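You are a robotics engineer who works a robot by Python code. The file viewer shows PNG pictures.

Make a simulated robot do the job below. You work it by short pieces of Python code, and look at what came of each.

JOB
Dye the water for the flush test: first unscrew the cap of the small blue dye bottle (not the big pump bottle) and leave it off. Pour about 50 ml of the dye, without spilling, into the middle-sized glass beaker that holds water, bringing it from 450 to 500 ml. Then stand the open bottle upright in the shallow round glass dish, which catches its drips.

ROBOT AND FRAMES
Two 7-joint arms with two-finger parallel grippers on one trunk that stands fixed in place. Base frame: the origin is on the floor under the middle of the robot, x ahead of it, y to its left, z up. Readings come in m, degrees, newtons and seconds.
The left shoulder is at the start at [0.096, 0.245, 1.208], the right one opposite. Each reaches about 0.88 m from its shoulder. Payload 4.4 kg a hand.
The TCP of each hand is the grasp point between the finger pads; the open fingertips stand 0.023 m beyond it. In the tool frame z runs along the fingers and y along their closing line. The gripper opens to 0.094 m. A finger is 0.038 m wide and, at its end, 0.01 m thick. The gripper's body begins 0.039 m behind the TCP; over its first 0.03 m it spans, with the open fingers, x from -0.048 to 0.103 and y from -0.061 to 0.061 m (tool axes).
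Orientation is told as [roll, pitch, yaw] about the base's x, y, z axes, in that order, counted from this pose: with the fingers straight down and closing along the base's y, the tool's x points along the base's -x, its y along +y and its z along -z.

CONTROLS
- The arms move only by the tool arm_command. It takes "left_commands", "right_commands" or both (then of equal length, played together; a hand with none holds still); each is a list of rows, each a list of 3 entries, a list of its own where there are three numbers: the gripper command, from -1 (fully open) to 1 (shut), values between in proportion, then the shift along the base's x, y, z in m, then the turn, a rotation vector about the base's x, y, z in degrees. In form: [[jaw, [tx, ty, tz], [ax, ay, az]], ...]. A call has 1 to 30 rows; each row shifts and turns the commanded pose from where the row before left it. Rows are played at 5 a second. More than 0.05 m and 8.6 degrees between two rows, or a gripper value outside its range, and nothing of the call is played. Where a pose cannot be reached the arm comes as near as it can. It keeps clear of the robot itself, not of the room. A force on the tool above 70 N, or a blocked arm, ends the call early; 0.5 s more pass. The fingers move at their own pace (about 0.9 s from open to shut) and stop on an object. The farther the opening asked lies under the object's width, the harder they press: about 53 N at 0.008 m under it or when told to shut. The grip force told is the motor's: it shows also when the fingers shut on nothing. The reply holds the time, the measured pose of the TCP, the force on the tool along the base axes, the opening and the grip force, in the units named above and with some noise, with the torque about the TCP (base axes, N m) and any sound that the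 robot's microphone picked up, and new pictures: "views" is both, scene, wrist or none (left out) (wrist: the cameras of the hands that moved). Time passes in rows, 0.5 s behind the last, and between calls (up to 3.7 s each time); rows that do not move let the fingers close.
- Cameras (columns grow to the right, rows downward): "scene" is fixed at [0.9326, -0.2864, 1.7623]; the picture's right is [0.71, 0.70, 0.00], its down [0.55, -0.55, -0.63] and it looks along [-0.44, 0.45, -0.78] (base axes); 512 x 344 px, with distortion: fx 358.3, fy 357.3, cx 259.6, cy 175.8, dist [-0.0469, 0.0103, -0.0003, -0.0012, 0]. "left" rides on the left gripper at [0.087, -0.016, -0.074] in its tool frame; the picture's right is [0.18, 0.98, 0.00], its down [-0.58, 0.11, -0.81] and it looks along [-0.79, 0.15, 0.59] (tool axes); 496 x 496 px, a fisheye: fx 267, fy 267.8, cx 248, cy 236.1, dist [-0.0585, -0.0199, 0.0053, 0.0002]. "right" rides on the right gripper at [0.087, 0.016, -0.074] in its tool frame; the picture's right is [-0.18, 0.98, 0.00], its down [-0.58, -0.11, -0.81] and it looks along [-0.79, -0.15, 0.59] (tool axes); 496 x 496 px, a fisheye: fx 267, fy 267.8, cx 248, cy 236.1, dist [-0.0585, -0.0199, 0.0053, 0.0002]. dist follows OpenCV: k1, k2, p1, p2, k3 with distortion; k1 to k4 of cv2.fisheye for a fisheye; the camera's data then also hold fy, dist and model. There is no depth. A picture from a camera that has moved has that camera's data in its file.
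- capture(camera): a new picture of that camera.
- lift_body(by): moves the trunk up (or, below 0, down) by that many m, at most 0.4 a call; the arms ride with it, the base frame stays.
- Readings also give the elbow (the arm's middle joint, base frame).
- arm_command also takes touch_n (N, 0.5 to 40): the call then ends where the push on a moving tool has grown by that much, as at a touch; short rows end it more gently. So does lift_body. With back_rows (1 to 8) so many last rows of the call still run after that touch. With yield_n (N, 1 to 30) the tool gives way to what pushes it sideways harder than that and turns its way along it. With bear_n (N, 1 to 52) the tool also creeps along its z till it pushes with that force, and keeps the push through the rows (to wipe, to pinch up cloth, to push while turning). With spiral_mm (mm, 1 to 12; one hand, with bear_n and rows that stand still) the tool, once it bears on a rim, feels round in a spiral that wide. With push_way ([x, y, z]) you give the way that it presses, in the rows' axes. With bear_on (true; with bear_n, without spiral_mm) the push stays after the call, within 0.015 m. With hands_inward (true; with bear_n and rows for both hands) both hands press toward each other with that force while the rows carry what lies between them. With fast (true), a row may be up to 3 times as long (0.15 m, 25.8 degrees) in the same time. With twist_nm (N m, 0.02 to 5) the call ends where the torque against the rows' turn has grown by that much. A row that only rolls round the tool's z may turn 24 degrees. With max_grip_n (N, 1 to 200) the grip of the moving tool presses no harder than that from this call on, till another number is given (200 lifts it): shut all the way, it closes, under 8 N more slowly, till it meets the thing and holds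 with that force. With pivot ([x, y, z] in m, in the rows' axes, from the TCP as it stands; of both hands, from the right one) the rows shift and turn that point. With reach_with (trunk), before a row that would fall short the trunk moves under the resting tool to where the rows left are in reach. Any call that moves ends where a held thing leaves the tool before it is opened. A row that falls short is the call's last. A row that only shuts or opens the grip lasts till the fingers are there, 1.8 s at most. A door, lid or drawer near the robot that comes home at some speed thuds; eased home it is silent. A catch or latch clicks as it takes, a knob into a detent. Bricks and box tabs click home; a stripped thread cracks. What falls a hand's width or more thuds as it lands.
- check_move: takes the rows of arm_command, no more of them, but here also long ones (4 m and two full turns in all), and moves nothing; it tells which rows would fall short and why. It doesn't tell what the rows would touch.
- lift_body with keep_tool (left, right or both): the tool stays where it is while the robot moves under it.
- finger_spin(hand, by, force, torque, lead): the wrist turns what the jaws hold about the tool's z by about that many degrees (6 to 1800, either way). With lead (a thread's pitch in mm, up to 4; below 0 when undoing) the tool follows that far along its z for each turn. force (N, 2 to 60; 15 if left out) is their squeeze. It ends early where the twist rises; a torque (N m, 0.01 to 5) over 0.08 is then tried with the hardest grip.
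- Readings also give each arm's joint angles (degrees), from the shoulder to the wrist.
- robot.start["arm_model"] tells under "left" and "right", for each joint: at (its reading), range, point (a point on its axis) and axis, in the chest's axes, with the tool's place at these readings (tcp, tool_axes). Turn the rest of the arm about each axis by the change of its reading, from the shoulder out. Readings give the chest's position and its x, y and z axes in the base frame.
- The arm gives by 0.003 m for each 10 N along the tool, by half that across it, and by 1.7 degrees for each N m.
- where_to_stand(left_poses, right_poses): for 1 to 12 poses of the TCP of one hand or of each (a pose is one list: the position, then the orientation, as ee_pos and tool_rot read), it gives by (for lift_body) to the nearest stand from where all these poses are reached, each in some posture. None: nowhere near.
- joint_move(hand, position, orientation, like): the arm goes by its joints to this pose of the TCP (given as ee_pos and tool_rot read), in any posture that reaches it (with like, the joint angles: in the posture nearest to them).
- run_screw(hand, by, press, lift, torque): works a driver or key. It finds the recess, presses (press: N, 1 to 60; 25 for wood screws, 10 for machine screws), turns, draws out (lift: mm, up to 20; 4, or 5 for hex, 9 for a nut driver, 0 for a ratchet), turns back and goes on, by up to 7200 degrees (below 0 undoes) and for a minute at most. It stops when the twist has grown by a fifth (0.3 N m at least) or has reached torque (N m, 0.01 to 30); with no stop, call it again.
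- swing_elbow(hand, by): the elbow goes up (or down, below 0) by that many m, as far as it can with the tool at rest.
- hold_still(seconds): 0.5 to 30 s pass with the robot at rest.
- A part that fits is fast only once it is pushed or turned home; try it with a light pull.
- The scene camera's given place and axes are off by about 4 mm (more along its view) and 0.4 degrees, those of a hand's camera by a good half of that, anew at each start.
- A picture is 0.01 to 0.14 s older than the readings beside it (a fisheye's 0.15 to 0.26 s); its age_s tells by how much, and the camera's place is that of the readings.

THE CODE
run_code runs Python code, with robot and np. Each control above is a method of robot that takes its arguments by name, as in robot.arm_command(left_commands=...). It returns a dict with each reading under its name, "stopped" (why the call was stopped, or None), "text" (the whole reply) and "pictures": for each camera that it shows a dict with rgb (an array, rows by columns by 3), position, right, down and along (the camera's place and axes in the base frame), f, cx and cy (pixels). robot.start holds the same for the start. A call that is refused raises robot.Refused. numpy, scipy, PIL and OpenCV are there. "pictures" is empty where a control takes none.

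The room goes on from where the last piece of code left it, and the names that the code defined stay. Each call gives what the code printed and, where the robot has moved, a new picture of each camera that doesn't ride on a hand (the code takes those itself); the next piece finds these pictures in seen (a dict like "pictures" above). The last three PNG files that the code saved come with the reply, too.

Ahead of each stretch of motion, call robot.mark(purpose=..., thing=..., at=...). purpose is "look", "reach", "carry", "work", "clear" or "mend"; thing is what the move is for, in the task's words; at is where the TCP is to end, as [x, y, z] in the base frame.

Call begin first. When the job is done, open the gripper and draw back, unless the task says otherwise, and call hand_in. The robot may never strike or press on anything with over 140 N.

Request:
begin()

```text
The code runs in /workdir/runs/start0.
t: 0.0
left_ee_pos: [0.4044, 0.342, 1.2663]
left_tool_rot: [0.0, 0.1, 0.0]
left_force: [-0.7, 0.2, 0.2]
left_ft_torque: [-0.03, 0.01, 0.0]
left_grip_width: 0.0943
left_grasp_force: 0.2
left_joint angles: [8.2, 118.3, 26.8, 124.5, 126.7, -92.3, 44.9]
left_elbow: [0.1438, 0.5678, 1.3951]
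right_ee_pos: [0.44, -0.1316, 1.3661]
right_tool_rot: [0.0, 0.0, 0.1]
right_force: [-0.1, -0.5, -0.2]
right_ft_torque: [0.0, 0.01, 0.02]
right_grip_width: 0.0941
right_grasp_force: 0.2
right_joint angles: [117.8, 66.7, -58.5, 113.6, -52.5, 107.3, -97.3]
right_elbow: [0.3727, -0.4487, 1.4059]
trunk travel left (down, up): [-0.221, 0.168]
chest position: [0.072, 0.0004, 1.213]
chest axes: [[0.9864, 0.0, -0.1643], [0.0, 1.0, 0.0], [0.1643, 0.0, 0.9864]]
at 0 s; pictures: scene
```

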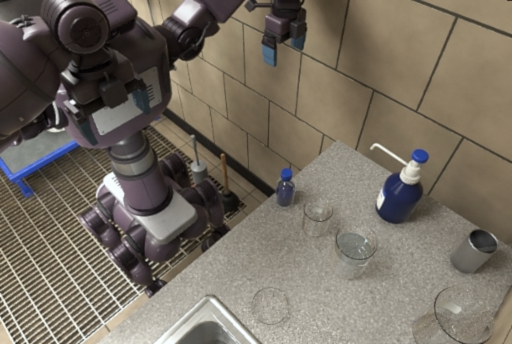

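```python
from PIL import Image
import cv2, json
print({k:v for k,v in robot.start.items() if k not in('pictures','text')})
P={}
for c in ['scene','left','right']:
    r=robot.capture(camera=c)
    p=r['pictures'][c]; P[c]=p
    print(c,{k:v for k,v in p.items() if k!='rgb'})
    Image.fromarray(p['rgb']).resize((p['rgb'].shape[1]*(3 if c=='scene' else 2),p['rgb'].shape[0]*(3 if c=='scene' else 2)),Image.BICUBIC).save(c+'.png')
```

```text
{'stopped': None, 't': 0.0, 'left_ee_pos': [0.4044, 0.342, 1.2663], 'left_tool_rot': [0.0, 0.1, 0.0], 'left_force': [-0.7, 0.2, 0.2], 'left_ft_torque': [-0.03, 0.01, 0.0], 'left_grip_width': 0.0943, 'left_grasp_force': 0.2, 'left_joint angles': [8.2, 118.3, 26.8, 124.5, 126.7, -92.3, 44.9], 'left_elbow': [0.1438, 0.5678, 1.3951], 'right_ee_pos': [0.44, -0.1316, 1.3661], 'right_tool_rot': [0.0, 0.0, 0.1], 'right_force': [-0.1, -0.5, -0.2], 'right_ft_torque': [0.0, 0.01, 0.02], 'right_grip_width': 0.0941, 'right_grasp_force': 0.2, 'right_joint angles': [117.8, 66.7, -58.5, 113.6, -52.5, 107.3, -97.3], 'right_elbow': [0.3727, -0.4487, 1.4059], 'trunk travel left (down, up)': [-0.221, 0.168], 'chest position': [0.072, 0.0004, 1.213], 'chest axes': [[0.9864, 0.0, -0.1643], [0.0, 1.0, 0.0], [0.1643, 0.0, 0.9864]], 'arm_model': {'left': {'at': [8.19, 118.28, 26.75, 124.5, 126.74, -92.29, 44.88], 'range': [[-66.0, 170.0], [-23.0, 147.0], [-147.0, 147.0], [2.0, 144.0], [-164.0, 164.0], [-115.0, 115.0], [-172.0, 172.0]], 'point': [[0.02, 0.1708, 0.0], [0.0231, 0.2447, 0.0002], [0.02, 0.3437, 0.0532], [0.0389, 0.5667, 0.1932], [0.1294, 0.5073, 0.232], [0.2921, 0.3417, 0.2686], [0.3011, 0.3417, 0.2144]], 'axis': [[0.0, -0.9553, -0.2955], [0.9898, -0.0421, 0.1361], [0.0274, -0.8812, -0.4719], [0.5704, 0.4015, -0.7166], [-0.6921, 0.7048, -0.156], [-0.6957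, -0.7089, -0.1161], [-0.1646, 0.0, 0.9864]], 'slides': [False, False, False, False, False, False, False], 'tcp': [0.3187, 0.3417, 0.1088], 'tool_axes': [[-0.9864, -0.0004, -0.1646], [-0.0004, 1.0, -0.0001], [0.1646, 0.0, -0.9864]]}, 'right': {'at': [117.81, 66.69, -58.5, 113.63, -52.54, 107.28, -97.34], 'range': [[-66.0, 170.0], [-23.0, 147.0], [-147.0, 147.0], [2.0, 144.0], [-164.0, 164.0], [-115.0, 115.0], [-172.0, 172.0]], 'point': [[0.02, -0.1708, 0.0], [0.0393, -0.2353, 0.0306], [0.1039, -0.3068, 0.0884], [0.2649, -0.4498, 0.2411], [0.2937, -0.354, 0.2978], [0.3105, -0.1314, 0.3714], [0.3195, -0.1314, 0.3172]], 'axis': [[0.0, -0.9553, 0.2955], [0.4665, -0.2614, -0.845], [0.5745, -0.6369, 0.5142], [-0.7492, -0.1562, 0.6437], [0.0717, 0.947, 0.3132], [-0.9783, 0.1279, -0.1628], [0.1642, 0.0002, -0.9864]], 'slides': [False, False, False, False, False, False, False], 'tcp': [0.3371, -0.1314, 0.2116], 'tool_axes': [[-0.9864, 0.0002, -0.1642], [0.0002, 1.0, 0.0002], [0.1642, 0.0002, -0.9864]]}}}
scene {'position': array([ 0.9326, -0.2864,  1.7623]), 'right': array([0.7117, 0.7024, 0.    ]), 'down': array([ 0.5471, -0.5544, -0.6271]), 'along': array([-0.4405,  0.4464, -0.7789]), 'f': 358.3, 'cx': 259.6, 'cy': 175.8, 'fy': 357.3, 'dist': array([-0.0469,  0.0103, -0.0003, -0.0012,  0.    ]), 'model': 'radial', 'age_s': 0.082}
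left {'position': array([0.3182, 0.3259, 1.3416]), 'right': array([-1.839e-01,  9.829e-01,  5.000e-04]), 'down': array([0.5817, 0.1084, 0.8062]), 'along': array([ 0.7924,  0.1486, -0.5917]), 'f': 267.0, 'cx': 248.0, 'cy': 236.1, 'fy': 267.8, 'dist': array([-0.0585, -0.0199,  0.0053,  0.0002]), 'model': 'fisheye', 'age_s': 0.228}
right {'position': array([ 0.3518, -0.1155,  1.4394]), 'right': array([1.841e-01, 9.829e-01, 3.000e-04]), 'down': array([ 0.5827, -0.1094,  0.8053]), 'along': array([ 0.7916, -0.1481, -0.593 ]), 'f': 267.0, 'cx': 248.0, 'cy': 236.1, 'fy': 267.8, 'dist': array([-0.0585, -0.0199,  0.0053,  0.0002]), 'model': 'fisheye', 'age_s': 0.224}
at 0 s; pictures: scene.png, left.png, right.png
```

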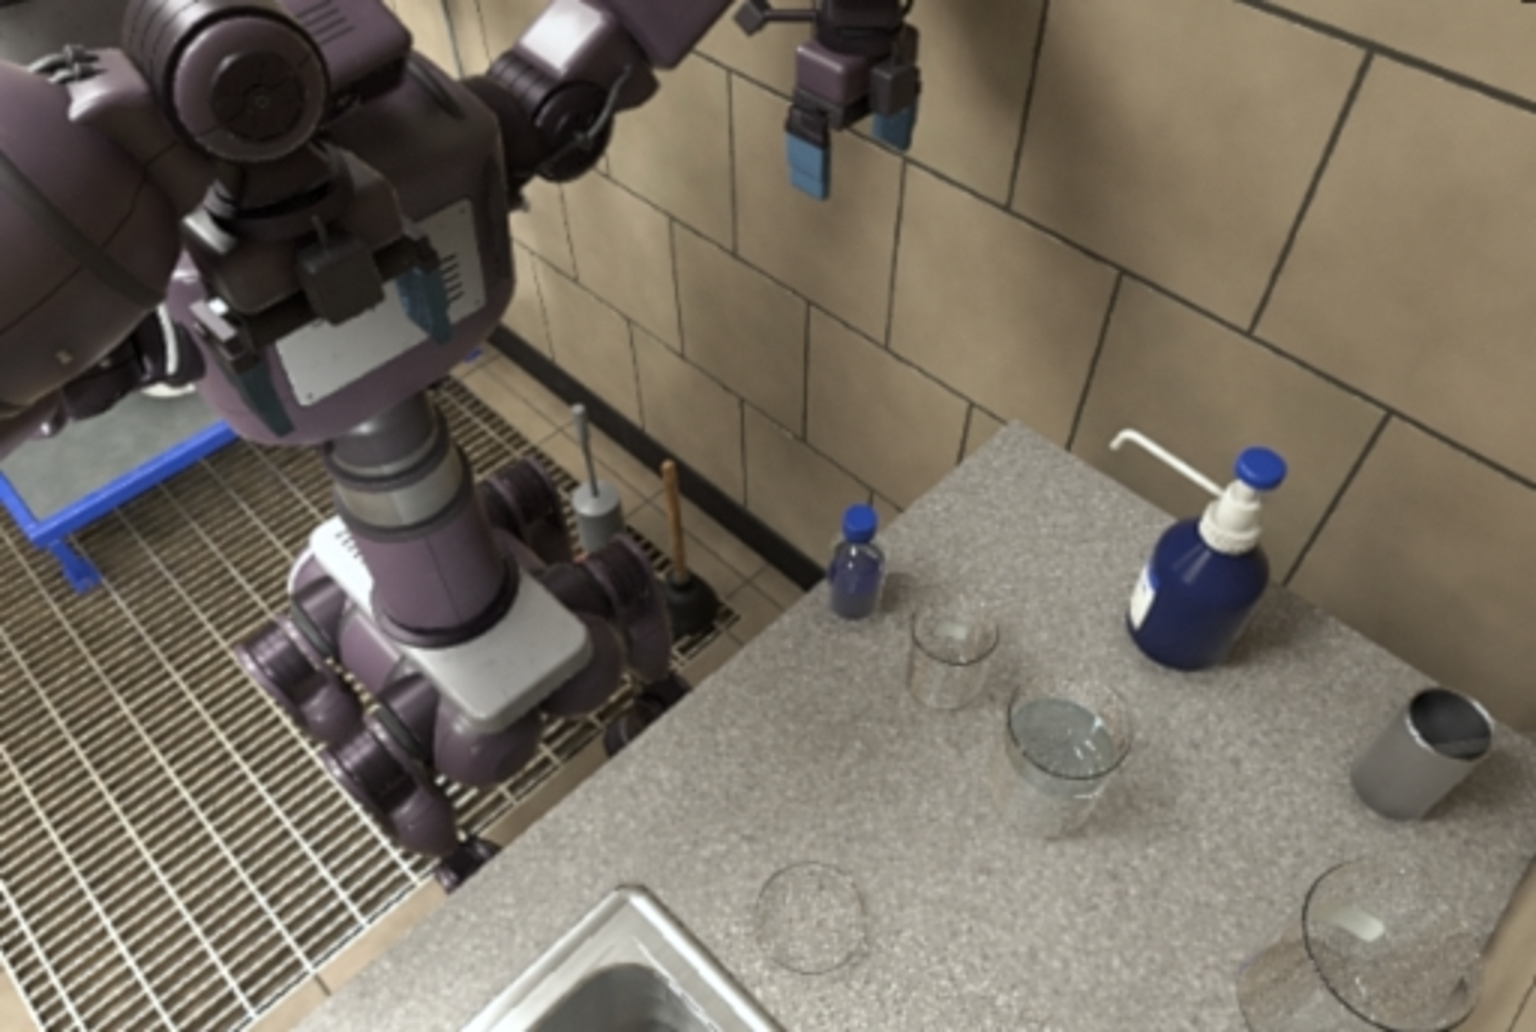

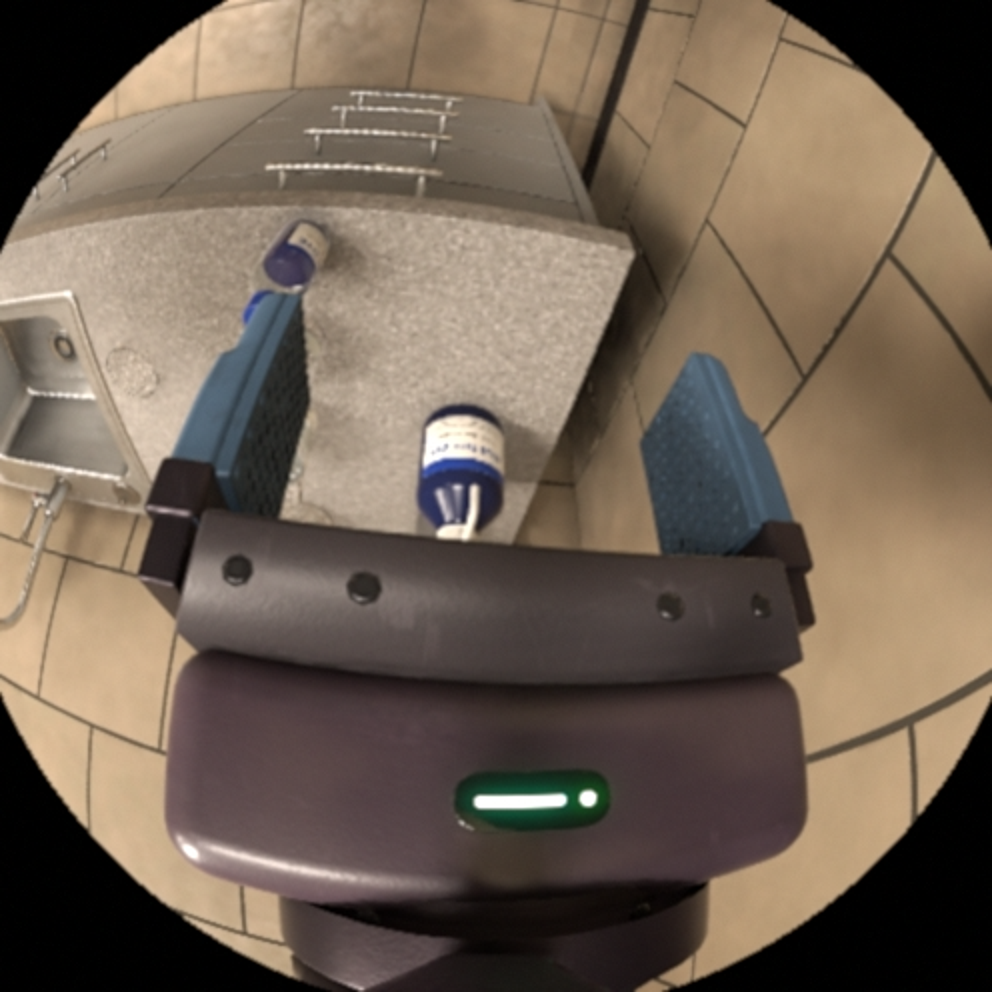

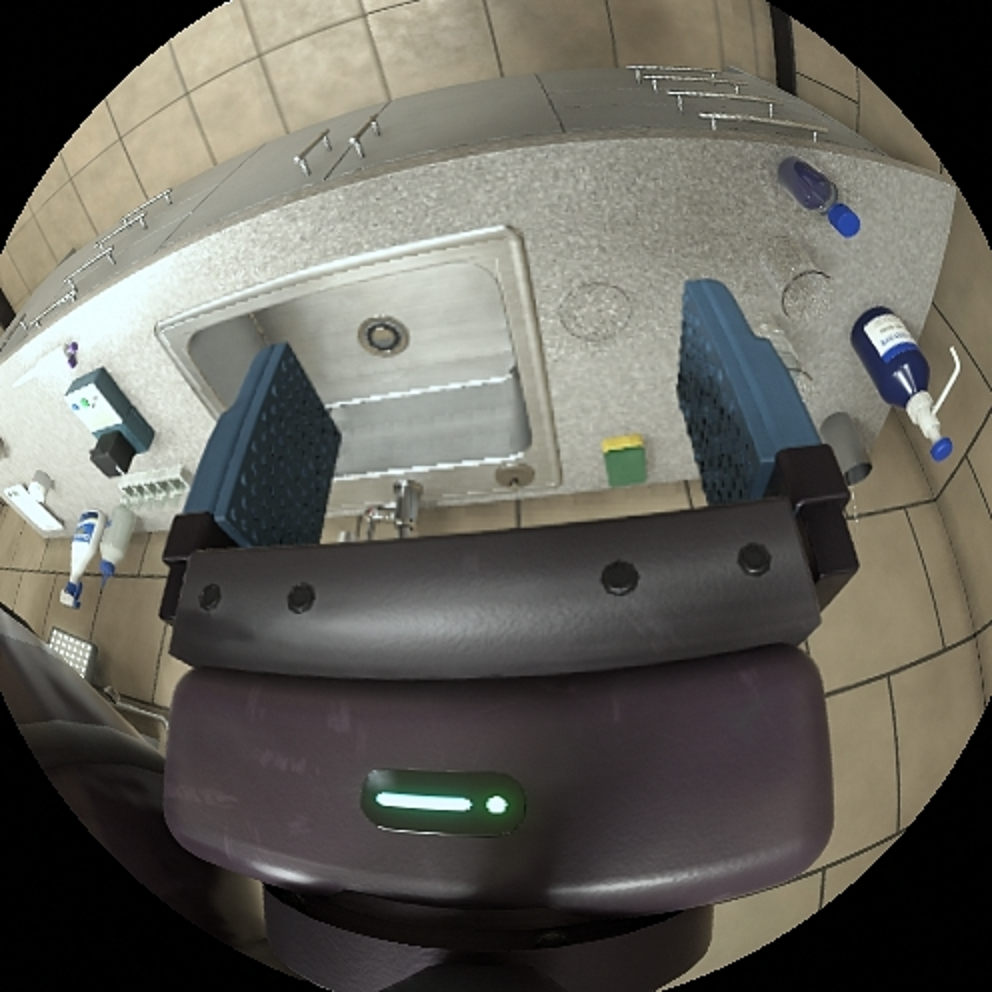

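```python
from scipy.spatial.transform import Rotation as Rot
from scipy.optimize import least_squares
np.set_printoptions(precision=4,suppress=True,linewidth=150)
def Kof(p): return np.array([[p['f'],0,p['cx']],[0,p['fy'],p['cy']],[0,0,1.]])
def Rof(p): return np.array([p['right'],p['down'],p['along']])
def ray(p,u,v):
    pt=np.array([[[u,v]]],float)
    if p['model']=='fisheye':
        x=(u-p['cx'])/p['f'];y=(v-p['cy'])/p['fy'];td=np.hypot(x,y);k=p['dist'];t=td
        for i in range(20):
            f=t*(1+k[0]*t**2+k[1]*t**4+k[2]*t**6+k[3]*t**8)-td
            t-=f/(1+3*k[0]*t**2+5*k[1]*t**4+7*k[2]*t**6+9*k[3]*t**8)
        d=np.array([x/td*np.sin(t),y/td*np.sin(t),np.cos(t)])
    else:
        q=cv2.undistortPoints(pt,Kof(p),np.array(p['dist']))[0,0]; d=np.array([q[0],q[1],1])
    d=Rof(p).T@d; return d/np.linalg.norm(d)
def proj(p,X):
    X=np.atleast_2d(np.array(X,float)); c=(X-p['position'])@Rof(p).T
    if p['model']=='fisheye':
        r=np.hypot(c[:,0],c[:,1]);t=np.arctan2(r,c[:,2]);k=p['dist']
        td=t*(1+k[0]*t**2+k[1]*t**4+k[2]*t**6+k[3]*t**8)
        return np.c_[p['f']*td*c[:,0]/r+p['cx'],p['fy']*td*c[:,1]/r+p['cy']]
    return cv2.projectPoints(c,np.zeros(3),np.zeros(3),Kof(p),np.array(p['dist']))[0][:,0]
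def onz(p,u,v,z):
    d=ray(p,u,v); return p['position']+d*(z-p['position'][2])/d[2]
def tri(obs):
    A=np.zeros((3,3));b=np.zeros(3)
    for p,u,v in obs:
        d=ray(p,u,v);M=np.eye(3)-np.outer(d,d);A+=M;b+=M@p['position']
    X=np.linalg.solve(A,b); return X,[ (proj(p,X)[0]-[u,v]).round(1) for p,u,v in obs]
def cap(c,n=4):
    ims=[]
    for i in range(n):
        p=robot.capture(camera=c)['pictures'][c]; ims.append(p['rgb'].astype(float))
    p=dict(p); p['rgb']=np.mean(ims,0).round().astype(np.uint8); return p
def crop(p,box,name,s=None,over=None,gain=1):
    x0,y0,x1,y1=box
    if s is None: s=max(1,int(1100/max(x1-x0,y1-y0)))
    im=cv2.resize(p['rgb'][y0:y1,x0:x1],None,fx=s,fy=s,interpolation=cv2.INTER_CUBIC)
    if gain!=1: im=np.clip((im.astype(float)-im.mean())*gain+128,0,255).astype(np.uint8)
    im=np.ascontiguousarray(im)
    st=10 if s>=4 else 50
    for x in range(-(-x0//st)*st,x1,st):
        X=int((x-x0+.5)*s); cv2.line(im,(X,0),(X,8),(255,255,0),1)
        if s>=6 or st==50 or x%20==0: cv2.putText(im,str(x),(X-12,20),0,0.4,(255,255,0),1)
    for y in range(-(-y0//st)*st,y1,st):
        Y=int((y-y0+.5)*s); cv2.line(im,(0,Y),(8,Y),(255,255,0),1); cv2.putText(im,str(y),(10,Y+4),0,0.4,(255,255,0),1)
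    if over is not None:
        for pts in over:
            for u,v in proj(p,pts): cv2.circle(im,(int((u-x0+.5)*s),int((v-y0+.5)*s)),1,(255,0,0),-1)
    Image.fromarray(im).save(name); print(name,'origin',x0,y0,'scale',s)
def circ(c,r,n=48):
    a=np.linspace(0,2*np.pi,n,endpoint=False); return np.c_[c[0]+r*np.cos(a),c[1]+r*np.sin(a),np.full(n,c[2])]
S0=cap('scene',8);L0=cap('left');R0=cap('right')
crop(S0,(240,150,400,330),'a.png')
crop(L0,(40,80,200,240),'b.png')
crop(R0,(270,60,490,200),'c.png')
print(robot.capture(camera='scene')['text'])
```

```text
a.png origin 240 150 scale 6
b.png origin 40 80 scale 6
c.png origin 270 60 scale 5
taken
at 0 s; pictures: a.png, b.png, c.png
```

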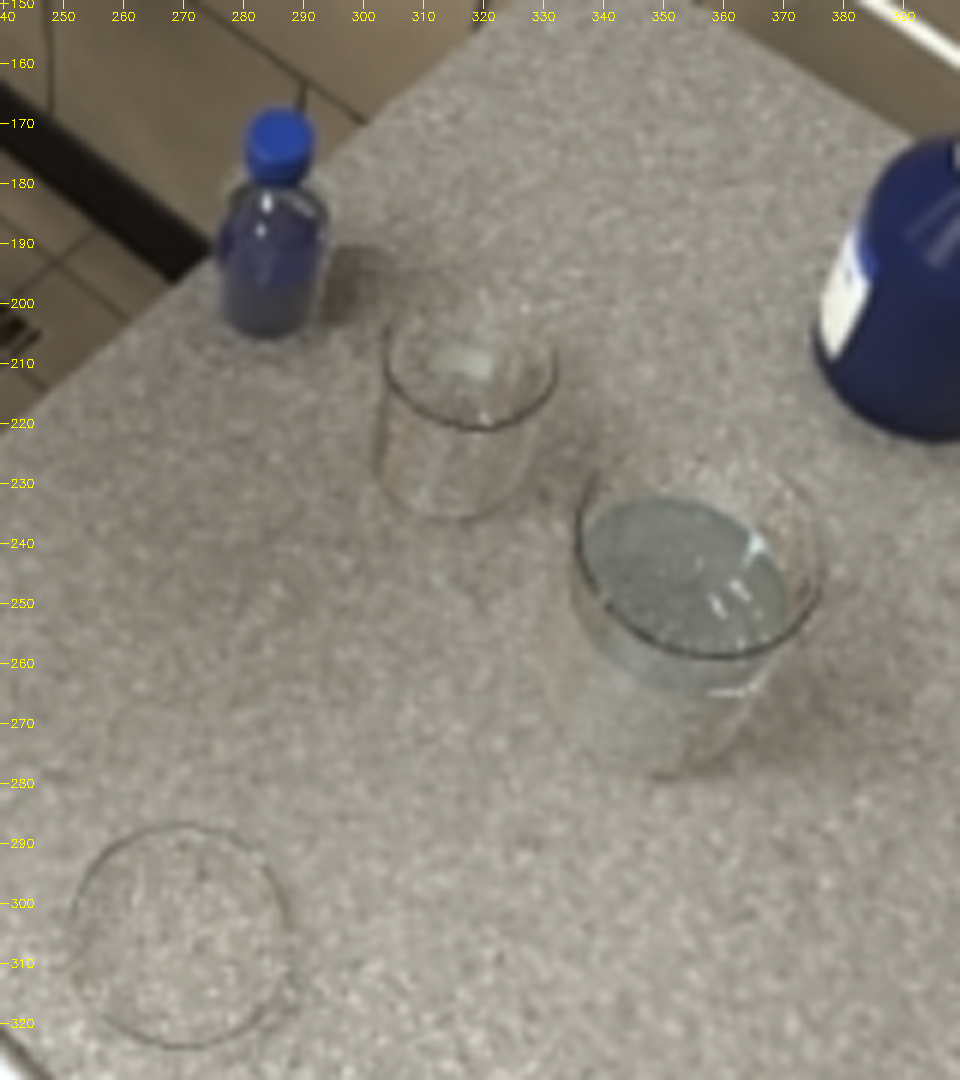

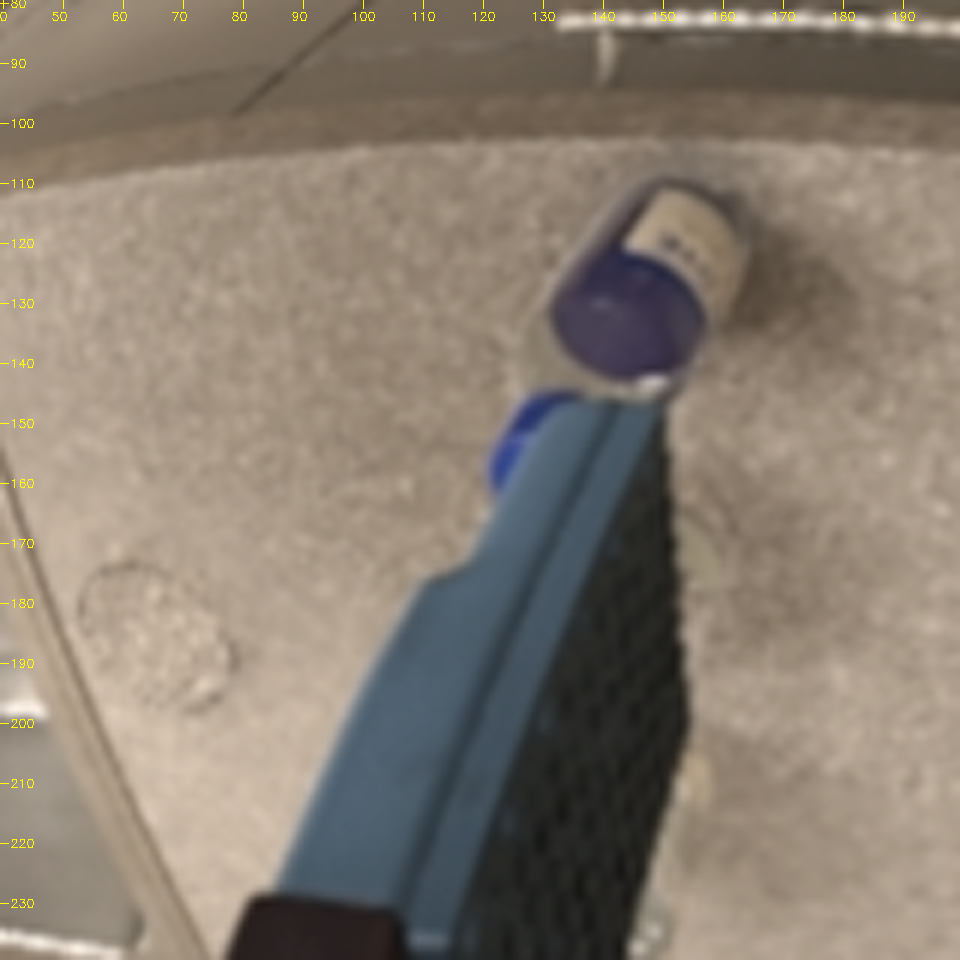

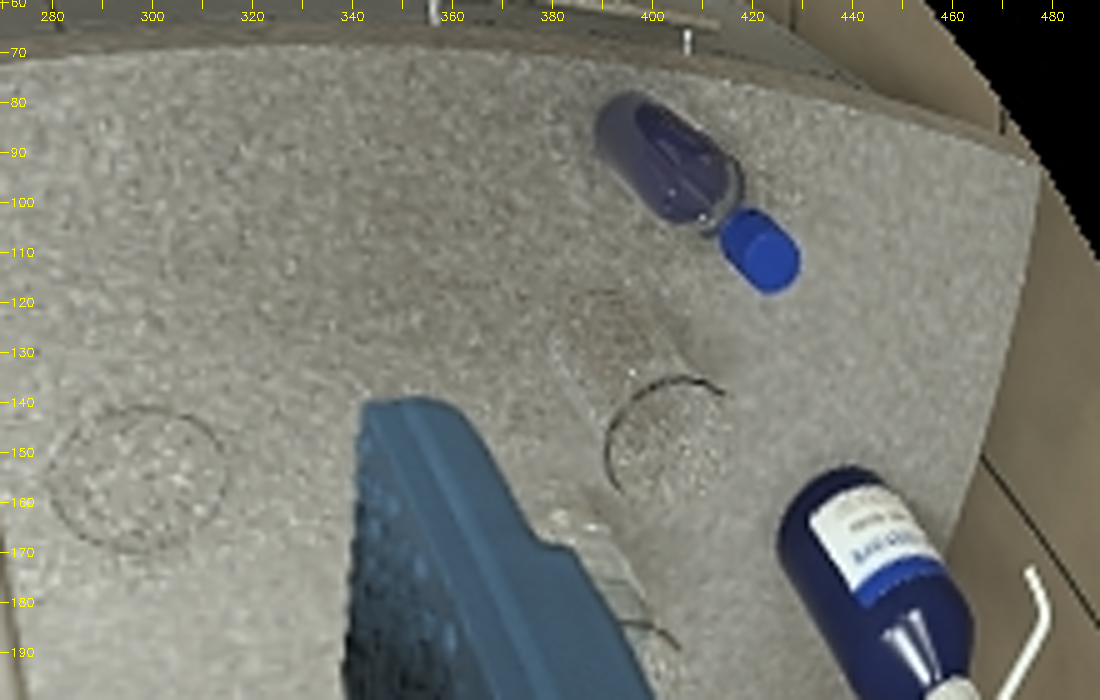

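```python
def uv(x,y,x0,y0,s): return (x/s+x0-.5,y/s+y0-.5)
A=lambda x,y:uv(x,y,240,150,6);B=lambda x,y:uv(x,y,40,80,6);C=lambda x,y:uv(x,y,270,60,5)
print('corner',tri([(S0,*uv(1015,420,0,0,3)),(L0,*uv(636,251,0,0,2)),(R0,*C(1040,168))]))
print('cap top',tri([(S0,*A(281,136)),(R0,*C(772,262))]))
print('dish',tri([(S0,*A(182,935)),(R0,*C(140,480)),(L0,*B(157,638))]))
print('pump',tri([(S0,*uv(1261,465,0,0,3)),(R0,*uv(941,450,0,0,2))]))
def fitcirc(obs,x0,fix=None):
    def res(x):
        x=list(x)
        if fix:
            for k,v in fix.items(): x[k]=v
        out=[]
        for p,pts in obs:
            c=proj(p,circ(x[:3],x[3],1440))
            cen=c.mean(0)
            for q in pts:
                d=np.linalg.norm(c-q,axis=1);i=d.argmin()
                t=c[(i+1)%1440]-c[i-1];n=np.array([t[1],-t[0]]);n/=np.linalg.norm(n)
                out.append(n@(q-c[i]))
        return out
    r=least_squares(res,x0,x_scale=0.01,diff_step=1e-4)
    x=r.x.copy()
    if fix:
        for k,v in fix.items(): x[k]=v
    return x,np.round(r.fun,1)
print('small',fitcirc([(S0,[A(386,365),A(400,398),A(440,423),A(485,429),A(530,414),A(555,375)]),(R0,[C(620,490),C(606,455),C(618,412),C(650,385),C(685,378),C(722,392)])],[.53,.2,1,.035]))
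print('mid',fitcirc([(S0,[A(595,480),A(577,540),A(595,592),A(650,642),A(720,657),A(780,638),A(818,595)]),(R0,[C(625,622),C(655,628),C(680,648)])],[.65,.2,1,.045]))
print('dish',fitcirc([(S0,[A(182,823),A(110,850),A(73,910),A(260,857),A(289,920)]),(R0,[C(150,406),C(205,425),C(227,470),C(130,552),C(55,505)]),(L0,[B(82,605),B(125,565),B(233,660),B(195,713)])],[.62,0,.92,.045]))
```

```text
corner (array([0.528 , 0.4959, 0.9096]), [array([0.1, 0.3]), array([-0.5, -1. ]), array([0.6, 0.5])])
cap top (array([0.5626, 0.188 , 1.0343]), [array([-0.2,  0.3]), array([0.3, 0.1])])
dish (array([ 0.7488, -0.0662,  0.9212]), [array([-0.1,  0.1]), array([0.7, 1.3]), array([-0.2, -1.3])])
pump (array([0.807 , 0.3757, 1.142 ]), [array([-0.6,  1.4]), array([1. , 0.5])])
small (array([0.6824, 0.1777, 0.9969, 0.0366]), array([ 0.5,  0.1,  0.4,  0.5,  0.1, -0.2, -0.3, -0.3, -0.6, -0.3,  0.1,  0.1]))
mid (array([0.7978, 0.2009, 0.9549, 0.0531]), array([ 0.9, -0. , -0.5, -0.8, -0.4,  0.4,  0.6,  3.5,  0.7, -5.1]))
dish (array([-1.4173,  1.421 ,  0.9372,  2.6086]), array([  8.2,   5.9,  -2.8,   0.1, -11.2,  11.8,  12.7,   6.2, -16.6, -13.9,  -2. ,   7.4,   2.8,  -8. ]))
at 0 s; pictures: none, as the robot has not moved
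```

```python
def fitcirc(obs,x0,fix=None):
    def res(x):
        x=np.array(x)
        if fix:
            for k,v in fix.items(): x[k]=v
        return [ (np.linalg.norm(onz(p,*q,x[2])[:2]-x[:2])-x[3])*1000 for p,pts in obs for q in pts]
    r=least_squares(res,x0)
    x=r.x.copy()
    if fix:
        for k,v in fix.items(): x[k]=v
    return x,np.round(r.fun,1)
sm=[(S0,[A(386,365),A(400,398),A(440,423),A(485,429),A(530,414),A(555,375)]),(R0,[C(620,490),C(606,455),C(618,412),C(650,385),C(685,378),C(722,392)])]
print('small',fitcirc(sm,[.68,.18,1,.035]))
md=[(S0,[A(595,480),A(577,540),A(595,592),A(650,642),A(720,657),A(780,638),A(818,595)])]
for z in (1.0,1.02,1.035): print('mid',fitcirc(md,[.78,.16,1,.045],{2:z}))
print('mid',fitcirc(md+[(R0,[C(625,622),C(655,628),C(680,648)])],[.79,.15,1.03,.045]))
print('dish',fitcirc([(S0,[A(182,823),A(110,850),A(73,910),A(260,857),A(289,920)]),(R0,[C(227,470),C(130,552),C(55,505)]),(L0,[B(82,605),B(233,660),B(195,713)])],[.75,-.06,.92,.045]))
print('bottle bottom near',onz(S0,*A(265,339),.91), onz(R0,*C(612,100),.91), onz(L0,*B(690,180),.91))
print('edge',onz(S0,*uv(830,580,0,0,3),.91),onz(S0,*uv(500,850,0,0,3),.91),onz(S0,*uv(1536,735,0,0,3),.91))
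print('sink',onz(S0,*uv(630,885,0,0,3),.91),onz(S0,*uv(780,1030,0,0,3),.91))
print('pump base',onz(S0,*uv(1180,620,0,0,3),.91),'nozzle',tri([(S0,*uv(1113,447,0,0,3)),(R0,*C(1030,570))]))
print('wall floor',onz(S0,*uv(500,350,0,0,3),0),onz(S0,*uv(800,590,0,0,3),0))
print('big',onz(S0,*uv(1320,1000,0,0,3),.91),'cup',onz(S0,*uv(1395,785,0,0,3),.91))
```

```text
small (array([0.6823, 0.1777, 0.9969, 0.0365]), array([-1.3, -0.3, -1.2, -1.3, -0.2,  0.8,  0.9,  0.9,  1.7,  0.8, -0.4, -0.4]))
mid (array([0.8059, 0.1704, 1.    , 0.0484]), array([-0.2, -0.1,  0.1,  0.5, -0.2, -0.8,  0.6]))
mid (array([0.8093, 0.1585, 1.02  , 0.0472]), array([-0.2, -0.1,  0.1,  0.5, -0.2, -0.8,  0.6]))
mid (array([0.8118, 0.1495, 1.035 , 0.0462]), array([-0.2, -0.1,  0.1,  0.5, -0.2, -0.8,  0.6]))
mid (array([0.8108, 0.1528, 1.0283, 0.0463]), array([ 0.3, -0. , -0.1,  0.2, -0.4, -0.7,  1.1,  0.9, -0.6, -0.6]))
dish (array([ 0.7488, -0.0655,  0.9255,  0.043 ]), array([ 0.7,  0.2,  0.6, -0. , -1.2, -1.7, -4.1,  1.8, -1.6,  1. ,  4.5]))
bottle bottom near [0.5778 0.1713 0.91  ] [0.545  0.1721 0.91  ] [0.5454 0.1954 0.91  ]
edge [0.5306 0.1904 0.91  ] [ 0.5257 -0.2029  0.91  ] [1.1036 0.5104 0.91  ]
sink [ 0.6242 -0.1463  0.91  ] [ 0.7883 -0.1401  0.91  ]
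pump base [0.8028 0.3915 0.91  ] nozzle (array([0.6884, 0.3758, 1.0775]), [array([-0.1,  0.3]), array([0.2, 0.1])])
wall floor [-0.946   0.6433  0.    ] [0.0754 0.6388 0.    ]
big [1.0697 0.1621 0.91  ] cup [1.0313 0.3732 0.91  ]
at 0 s; pictures: none, as the robot has not moved
```

```python
R0m=np.diag([-1.,1,-1])
def Rtool(rpy): return Rot.from_euler('xyz',rpy,degrees=True).as_matrix()@R0m
def rpy_of(R): return Rot.from_matrix(R@R0m).as_euler('xyz',degrees=True)
def seg(a,b,n=30): return np.linspace(a,b,n)
def boxedges(lo,hi,T,R):
    import itertools
    V=[np.array(v) for v in itertools.product(*zip(lo,hi))];E=[]
    for i in range(8):
        for j in range(i):
            if np.sum(V[i]!=V[j])==1: E.append(seg(V[i],V[j],20)@R.T+T)
    return E
st=robot.start
TL=np.array(st['left_ee_pos']);TR=np.array(st['right_ee_pos'])
crop(S0,(230,0,330,80),'a.png',over=boxedges([-.048,-.061,-.069],[.103,.061,-.039],TL,R0m)+[np.array([L0['position']])])
crop(S0,(30,20,180,160),'b.png',over=boxedges([-.048,-.061,-.069],[.103,.061,-.039],TR,R0m),gain=1.8)
bx=np.array([.5626,.188])
crop(S0,(265,160,305,212),'c.png',over=[circ([*bx,.91],.024),circ([*bx,.985],.024),circ([*bx,1.0343],.015),circ([*bx,1.012],.015)])
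```

```text
a.png origin 230 0 scale 11
b.png origin 30 20 scale 7
c.png origin 265 160 scale 21
at 0 s; pictures: a.png, b.png, c.png
```

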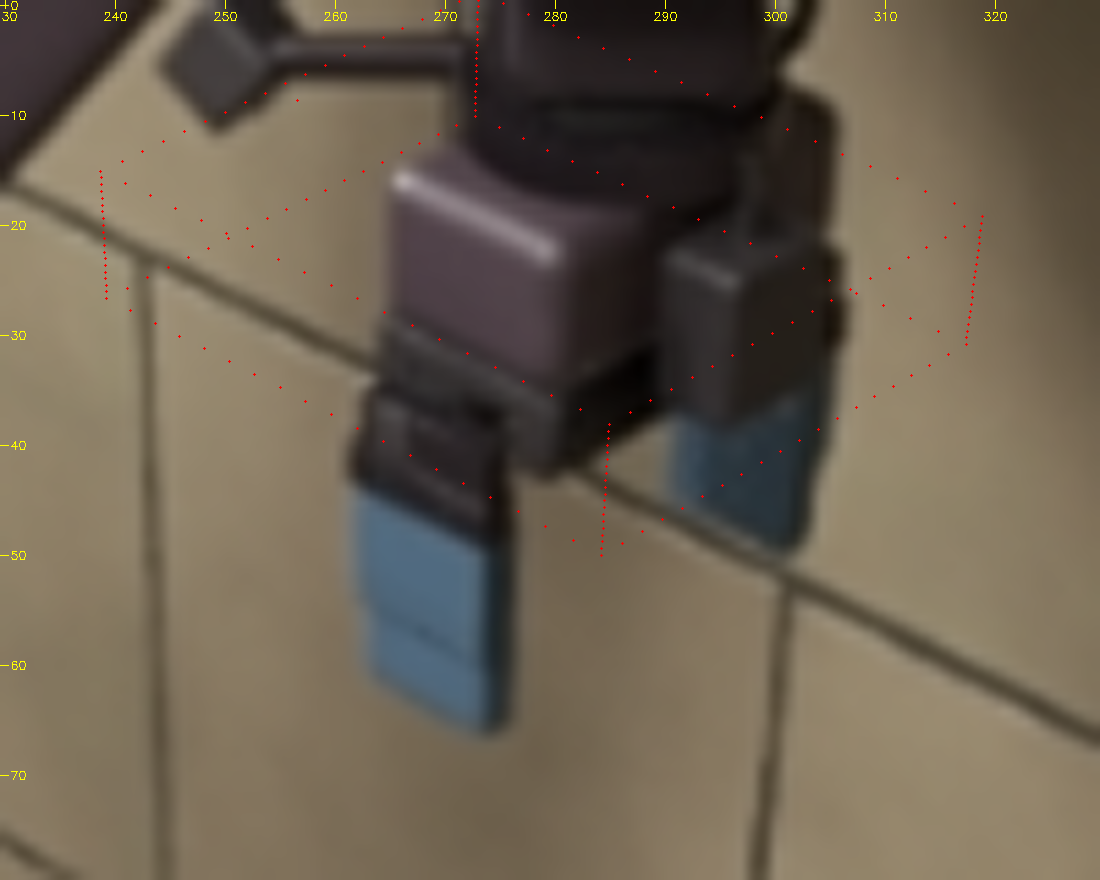

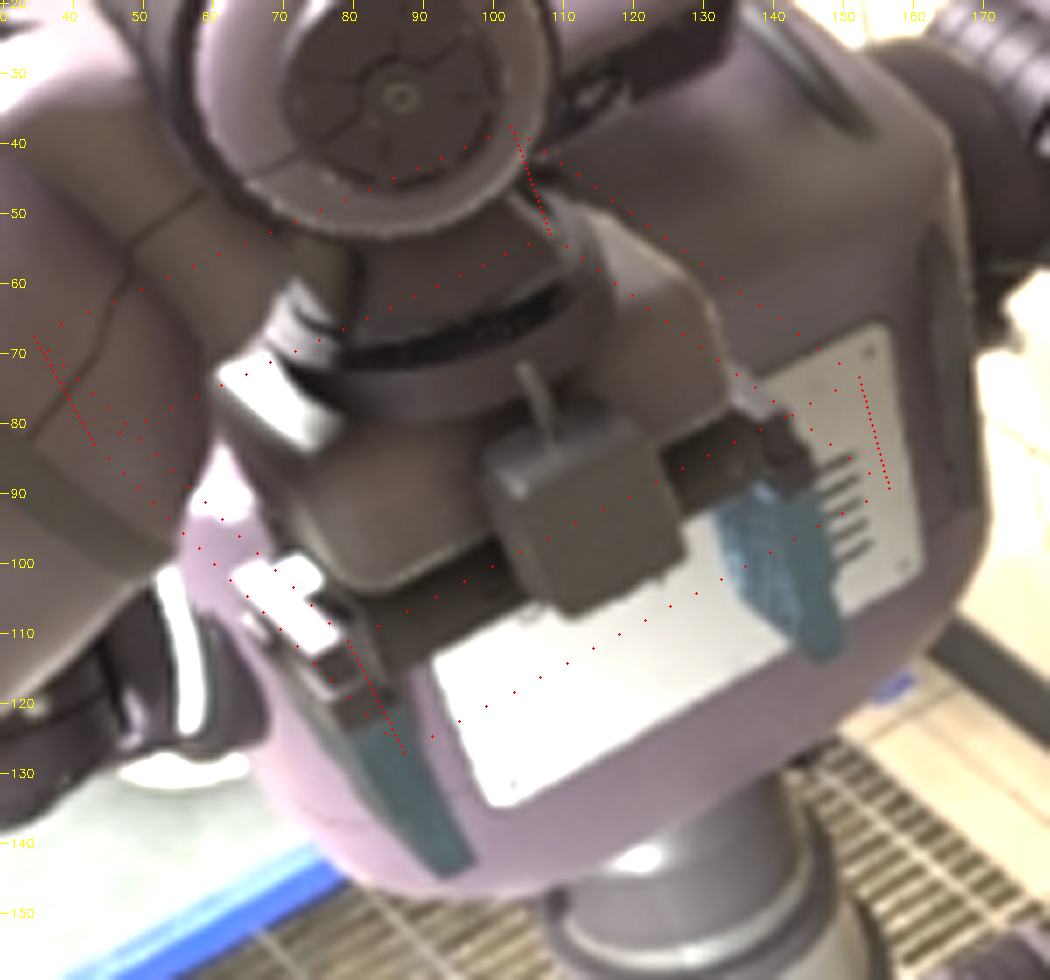

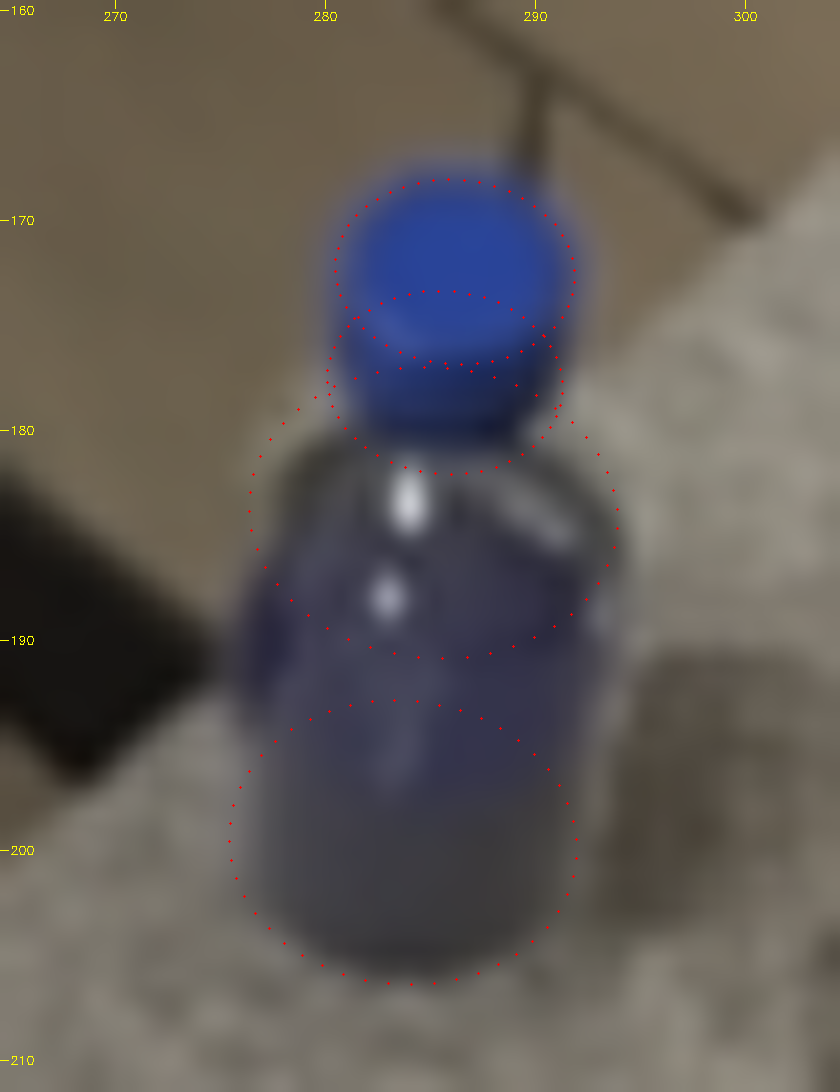

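```python
def onplane(p,u,v,n,d):
    r=ray(p,u,v);n=np.array(n,float);return p['position']+r*(d-n@p['position'])/(n@r)
for q in [(570,615),(685,555),(520,492),(645,430)]:
    print('box',R0m.T@(onplane(S0,*uv(*q,30,20,7),[1,0,0],TR[0]+.048)-TR))
for q in [(160,68),(218,130),(275,80),(215,5)]:
    print('cam',R0m.T@(onplane(S0,*uv(*q,230,0,11),[0,1,0],TL[1]-.018)-TL))
print('wall',onz(L0,*uv(583,185,0,0,2),0),onz(L0,*uv(632,10,0,0,2),0),onz(R0,*uv(775,60,0,0,2),0))
print('wall joint',tri([(S0,*uv(1252,333,0,0,3)),(L0,*uv(890,253,0,0,2))]),tri([(S0,*uv(1120,272,0,0,3)),(L0,*uv(805,375,0,0,2))]))
for q in [(1252,333),(1120,272),(1010,207),(905,158),(1390,412)]: print(onplane(S0,*uv(*q,0,0,3),[0,1,0],.65))
for q in [(890,253),(805,375),(710,220)]: print(onplane(L0,*uv(*q,0,0,2),[0,1,0],.65))
def Rside(yaw,pitch=0,roll=0):
    z=np.array([np.cos(np.radians(yaw))*np.cos(np.radians(pitch)),np.sin(np.radians(yaw))*np.cos(np.radians(pitch)),-np.sin(np.radians(pitch))])
    y=np.cross(z,[0,0,1]);y/=np.linalg.norm(y);x=np.cross(y,z)
    return np.c_[x,y,z]@Rot.from_euler('z',roll,degrees=True).as_matrix()
def rv(Ra,Rb): return Rot.from_matrix(Rb@Ra.T).as_rotvec(degrees=True)
Rg=Rside(45,5);print(rpy_of(Rg),rv(R0m,Rg))
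g=np.array([.5626,.188,.963])
r=robot.check_move(right_commands=[[-1,list(g-.1*Rg[:,2]-TR),list(rv(R0m,Rg))],[-1,list(.1*Rg[:,2]),[0,0,0]]]);print(r)
```

```text
box [-0.048  -0.0179 -0.0496]
box [-0.048   0.0102 -0.0493]
box [-0.048  -0.0179 -0.0818]
box [-0.048   0.0111 -0.0816]
cam [ 0.1289 -0.018  -0.069 ]
cam [ 0.1101 -0.018  -0.0608]
cam [ 0.0914 -0.018  -0.0788]
cam [ 0.1102 -0.018  -0.0896]
wall [0.8078 0.6501 0.    ] [0.2473 0.6372 0.    ] [ 0.5213  0.6377 -0.    ]
wall joint (array([0.5146, 1.2421, 0.5352]), [array([-6.3,  5.8]), array([5.5, 7.7])]) (array([0.5332, 0.6421, 1.0375]), [array([-0.1,  0.1]), array([0.1, 0.1])])
[0.6873 0.65   1.041 ]
[0.5299 0.65   1.0317]
[0.3787 0.65   1.0411]
[0.2217 0.65   1.0348]
[0.8399 0.65   1.0348]
[0.3858 0.65   1.0372]
[0.5387 0.65   1.0293]
[0.5385 0.65   0.7308]
[  -0.   85. -135.] [  95.7831   39.6747 -104.529 ]
{'stopped': None, 'text': 'every row is in reach', 'every row is in reach': '', 'pictures': {}}
at 0 s; pictures: scene
```

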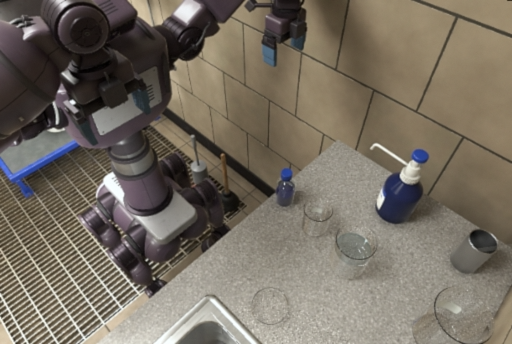

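```python
AM=st['arm_model']
CH=(np.array(st['chest position']),np.array(st['chest axes']).T)
def fk(h,q,ch=None):
    ch=ch or CH;m=AM[h];R=np.eye(3);t=np.zeros(3);pts=[]
    for i in range(7):
        p=np.array(m['point'][i]);a=np.array(m['axis'][i]);a/=np.linalg.norm(a)
        pts.append(R@p+t)
        Ri=Rot.from_rotvec(a*np.radians(q[i]-m['at'][i])).as_matrix()
        t=R@(p-Ri@p)+t;R=R@Ri
    T=R@np.array(m['tcp'])+t;RT=R@np.array(m['tool_axes']).T
    return ch[1]@T+ch[0],ch[1]@RT,np.array(pts)@ch[1].T+ch[0]
for h in('left','right'): print(fk(h,AM[h]['at']))
def ik(h,T,R,q0,w=1e-4,ch=None):
    rg=np.array(AM[h]['range']);q0=np.clip(q0,rg[:,0]+.1,rg[:,1]-.1)
    def res(q):
        t,r,_=fk(h,q,ch);return np.r_[(t-T)*5,Rot.from_matrix(r@R.T).as_rotvec(),w*(q-q0)]
    s=least_squares(res,q0,bounds=(rg[:,0],rg[:,1]),max_nfev=40)
    return s.x,np.linalg.norm(s.fun[:6])
def follow(h,poses,q0,n=8,show=True):
    q=np.array(q0,float);T0,R0_,_=fk(h,q)
    for T,R in poses:
        v=Rot.from_matrix(R@R0_.T).as_rotvec();em=0;ym=-9
        for s in np.linspace(0,1,n+1)[1:]:
            q,e=ik(h,T0+(np.array(T)-T0)*s,Rot.from_rotvec(v*s).as_matrix()@R0_,q);em=max(em,e);ym=max(ym,fk(h,q)[2][3][1])
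        T0,R0_=np.array(T),R
        if show: print(np.round(T,3),q.round(0),'err',round(em,3),'elbow',fk(h,q)[2][3].round(3),'ymax',round(ym,3))
    return q
for yaw in(30,45,60):
    print(yaw);Rg=Rside(yaw,5)
    follow('right',[(g-.1*Rg[:,2],Rg),(g,Rg),(g+[0,0,.1],Rg),([.84,.07,1.06],Rside(25,0)),([.84,.07,1.06],Rside(25,0,-100)),([.749,-.065,.965],Rside(20,5))],AM['right']['at'])
print(Rside(25,0,-90)[:,0])
for yaw in(-45,0,45,90):
    follow('left',[([.5626,.188,1.15],Rtool([0,0,yaw])),([.5626,.188,1.035],Rtool([0,0,yaw]))],AM['left']['at'])
```

```text
(array([0.4042, 0.3421, 1.268 ]), array([[-1.    , -0.0004,  0.0003],
       [-0.0004,  1.    ,  0.    ],
       [-0.0003, -0.    , -1.    ]]), array([[0.0917, 0.1712, 1.2097],
       [0.0948, 0.2451, 1.2094],
       [0.1005, 0.3441, 1.2622],
       [0.1421, 0.5671, 1.3972],
       [0.2378, 0.5077, 1.4206],
       [0.4043, 0.3421, 1.43  ],
       [0.4042, 0.3421, 1.375 ]]))
(array([ 0.4393, -0.131 ,  1.3663]), array([[-1.    ,  0.0002, -0.0001],
       [ 0.0002,  1.    ,  0.0002],
       [ 0.0001,  0.0002, -1.    ]]), array([[ 0.0917, -0.1704,  1.2097],
       [ 0.1158, -0.2349,  1.2367],
       [ 0.189 , -0.3064,  1.2831],
       [ 0.3729, -0.4494,  1.4073],
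       [ 0.4106, -0.3536,  1.4585],
       [ 0.4393, -0.131 ,  1.5283],
       [ 0.4393, -0.131 ,  1.4734]]))
30
[0.476 0.138 0.972] [  -6.  -23.  -34.  113. -164.   25.  -42.] err 0.146 elbow [ 0.029 -0.082  0.877] ymax -0.082
[0.563 0.188 0.963] [  14.  -23.  -25.   95. -164.   21.  -34.] err 0.188 elbow [ 0.14  -0.081  0.874] ymax -0.081
[0.563 0.188 1.063] [  22.  -23.  -23.  103. -164.   34.  -28.] err 0.293 elbow [ 0.179 -0.077  0.883] ymax -0.077
[0.84 0.07 1.06] [  60.  -18.   17.   62. -161.   21.  -38.] err 0.253 elbow [ 0.363 -0.078  0.989] ymax -0.058
[0.84 0.07 1.06] [  59.  -15.   11.   62. -164.   20. -128.] err 0.0 elbow [ 0.369 -0.095  0.984] ymax -0.091
[ 0.749 -0.065  0.965] [  37.  -23.   21.   89. -153.   36.  -52.] err 0.0 elbow [ 0.26  -0.084  0.908] ymax -0.067
45
[0.492 0.118 0.972] [   7.  -12.  -32.  116. -164.   38.  -26.] err 0.0 elbow [ 0.099 -0.149  0.846] ymax -0.149
[0.563 0.188 0.963] [  19.  -20.  -26.   97. -164.   32.  -29.] err 0.0 elbow [ 0.163 -0.093  0.872] ymax -0.093
[0.563 0.188 1.063] [  26.  -23.  -23.  104. -164.   45.  -26.] err 0.077 elbow [ 0.196 -0.074  0.888] ymax -0.074
[0.84 0.07 1.06] [  60.  -17.   14.   62. -162.   21.  -33.] err 0.064 elbow [ 0.366 -0.086  0.987] ymax -0.062
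[0.84 0.07 1.06] [  59.  -15.   11.   62. -164.   20. -128.] err 0.0 elbow [ 0.369 -0.095  0.984] ymax -0.095
[ 0.749 -0.065  0.965] [  37.  -23.   21.   89. -153.   36.  -52.] err 0.0 elbow [ 0.26  -0.084  0.908] ymax -0.067
60
[0.513 0.102 0.972] [  31.   18.  -44.  114. -154.   28.    3.] err 0.0 elbow [ 0.261 -0.32   0.879] ymax -0.32
[0.563 0.188 0.963] [  39.    7.  -45.   96. -155.   24.    2.] err 0.0 elbow [ 0.306 -0.239  0.894] ymax -0.239
[0.563 0.188 1.063] [  45.    5.  -40.  104. -155.   38.    6.] err 0.0 elbow [ 0.335 -0.221  0.915] ymax -0.221
[0.84 0.07 1.06] [  59.  -15.   11.   62. -164.   20.  -28.] err 0.0 elbow [ 0.369 -0.095  0.984] ymax -0.095
[0.84 0.07 1.06] [  59.  -15.   11.   62. -164.   20. -128.] err 0.0 elbow [ 0.369 -0.095  0.984] ymax -0.095
[ 0.749 -0.065  0.965] [  37.  -23.   21.   89. -153.   36.  -52.] err 0.0 elbow [ 0.26  -0.084  0.908] ymax -0.067
[-0.4226  0.9063  0.    ]
[0.563 0.188 1.15 ] [-66. 147.  85. 104. 110. -78.  12.] err 0.043 elbow [0.342 0.466 1.362] ymax 0.542
[0.563 0.188 1.035] [-66. 147.  69. 110. 104. -58.  13.] err 0.174 elbow [0.343 0.469 1.354] ymax 0.469
[0.563 0.188 1.15 ] [-66. 147.  85. 104. 110. -78.  57.] err 0.043 elbow [0.342 0.466 1.362] ymax 0.541
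[0.563 0.188 1.035] [-66. 147.  69. 110. 104. -58.  58.] err 0.174 elbow [0.343 0.469 1.354] ymax 0.469
[0.563 0.188 1.15 ] [-66. 147.  85. 104. 110. -78. 102.] err 0.043 elbow [0.342 0.466 1.362] ymax 0.54
[0.563 0.188 1.035] [-66. 147.  69. 110. 104. -58. 103.] err 0.174 elbow [0.343 0.469 1.354] ymax 0.469
[0.563 0.188 1.15 ] [-66. 147.  85. 104. 110. -78. 147.] err 0.043 elbow [0.342 0.466 1.362] ymax 0.539
[0.563 0.188 1.035] [-66. 147.  69. 110. 104. -58. 148.] err 0.174 elbow [0.343 0.469 1.354] ymax 0.469
at 0 s; pictures: none, as the robot has not moved
```

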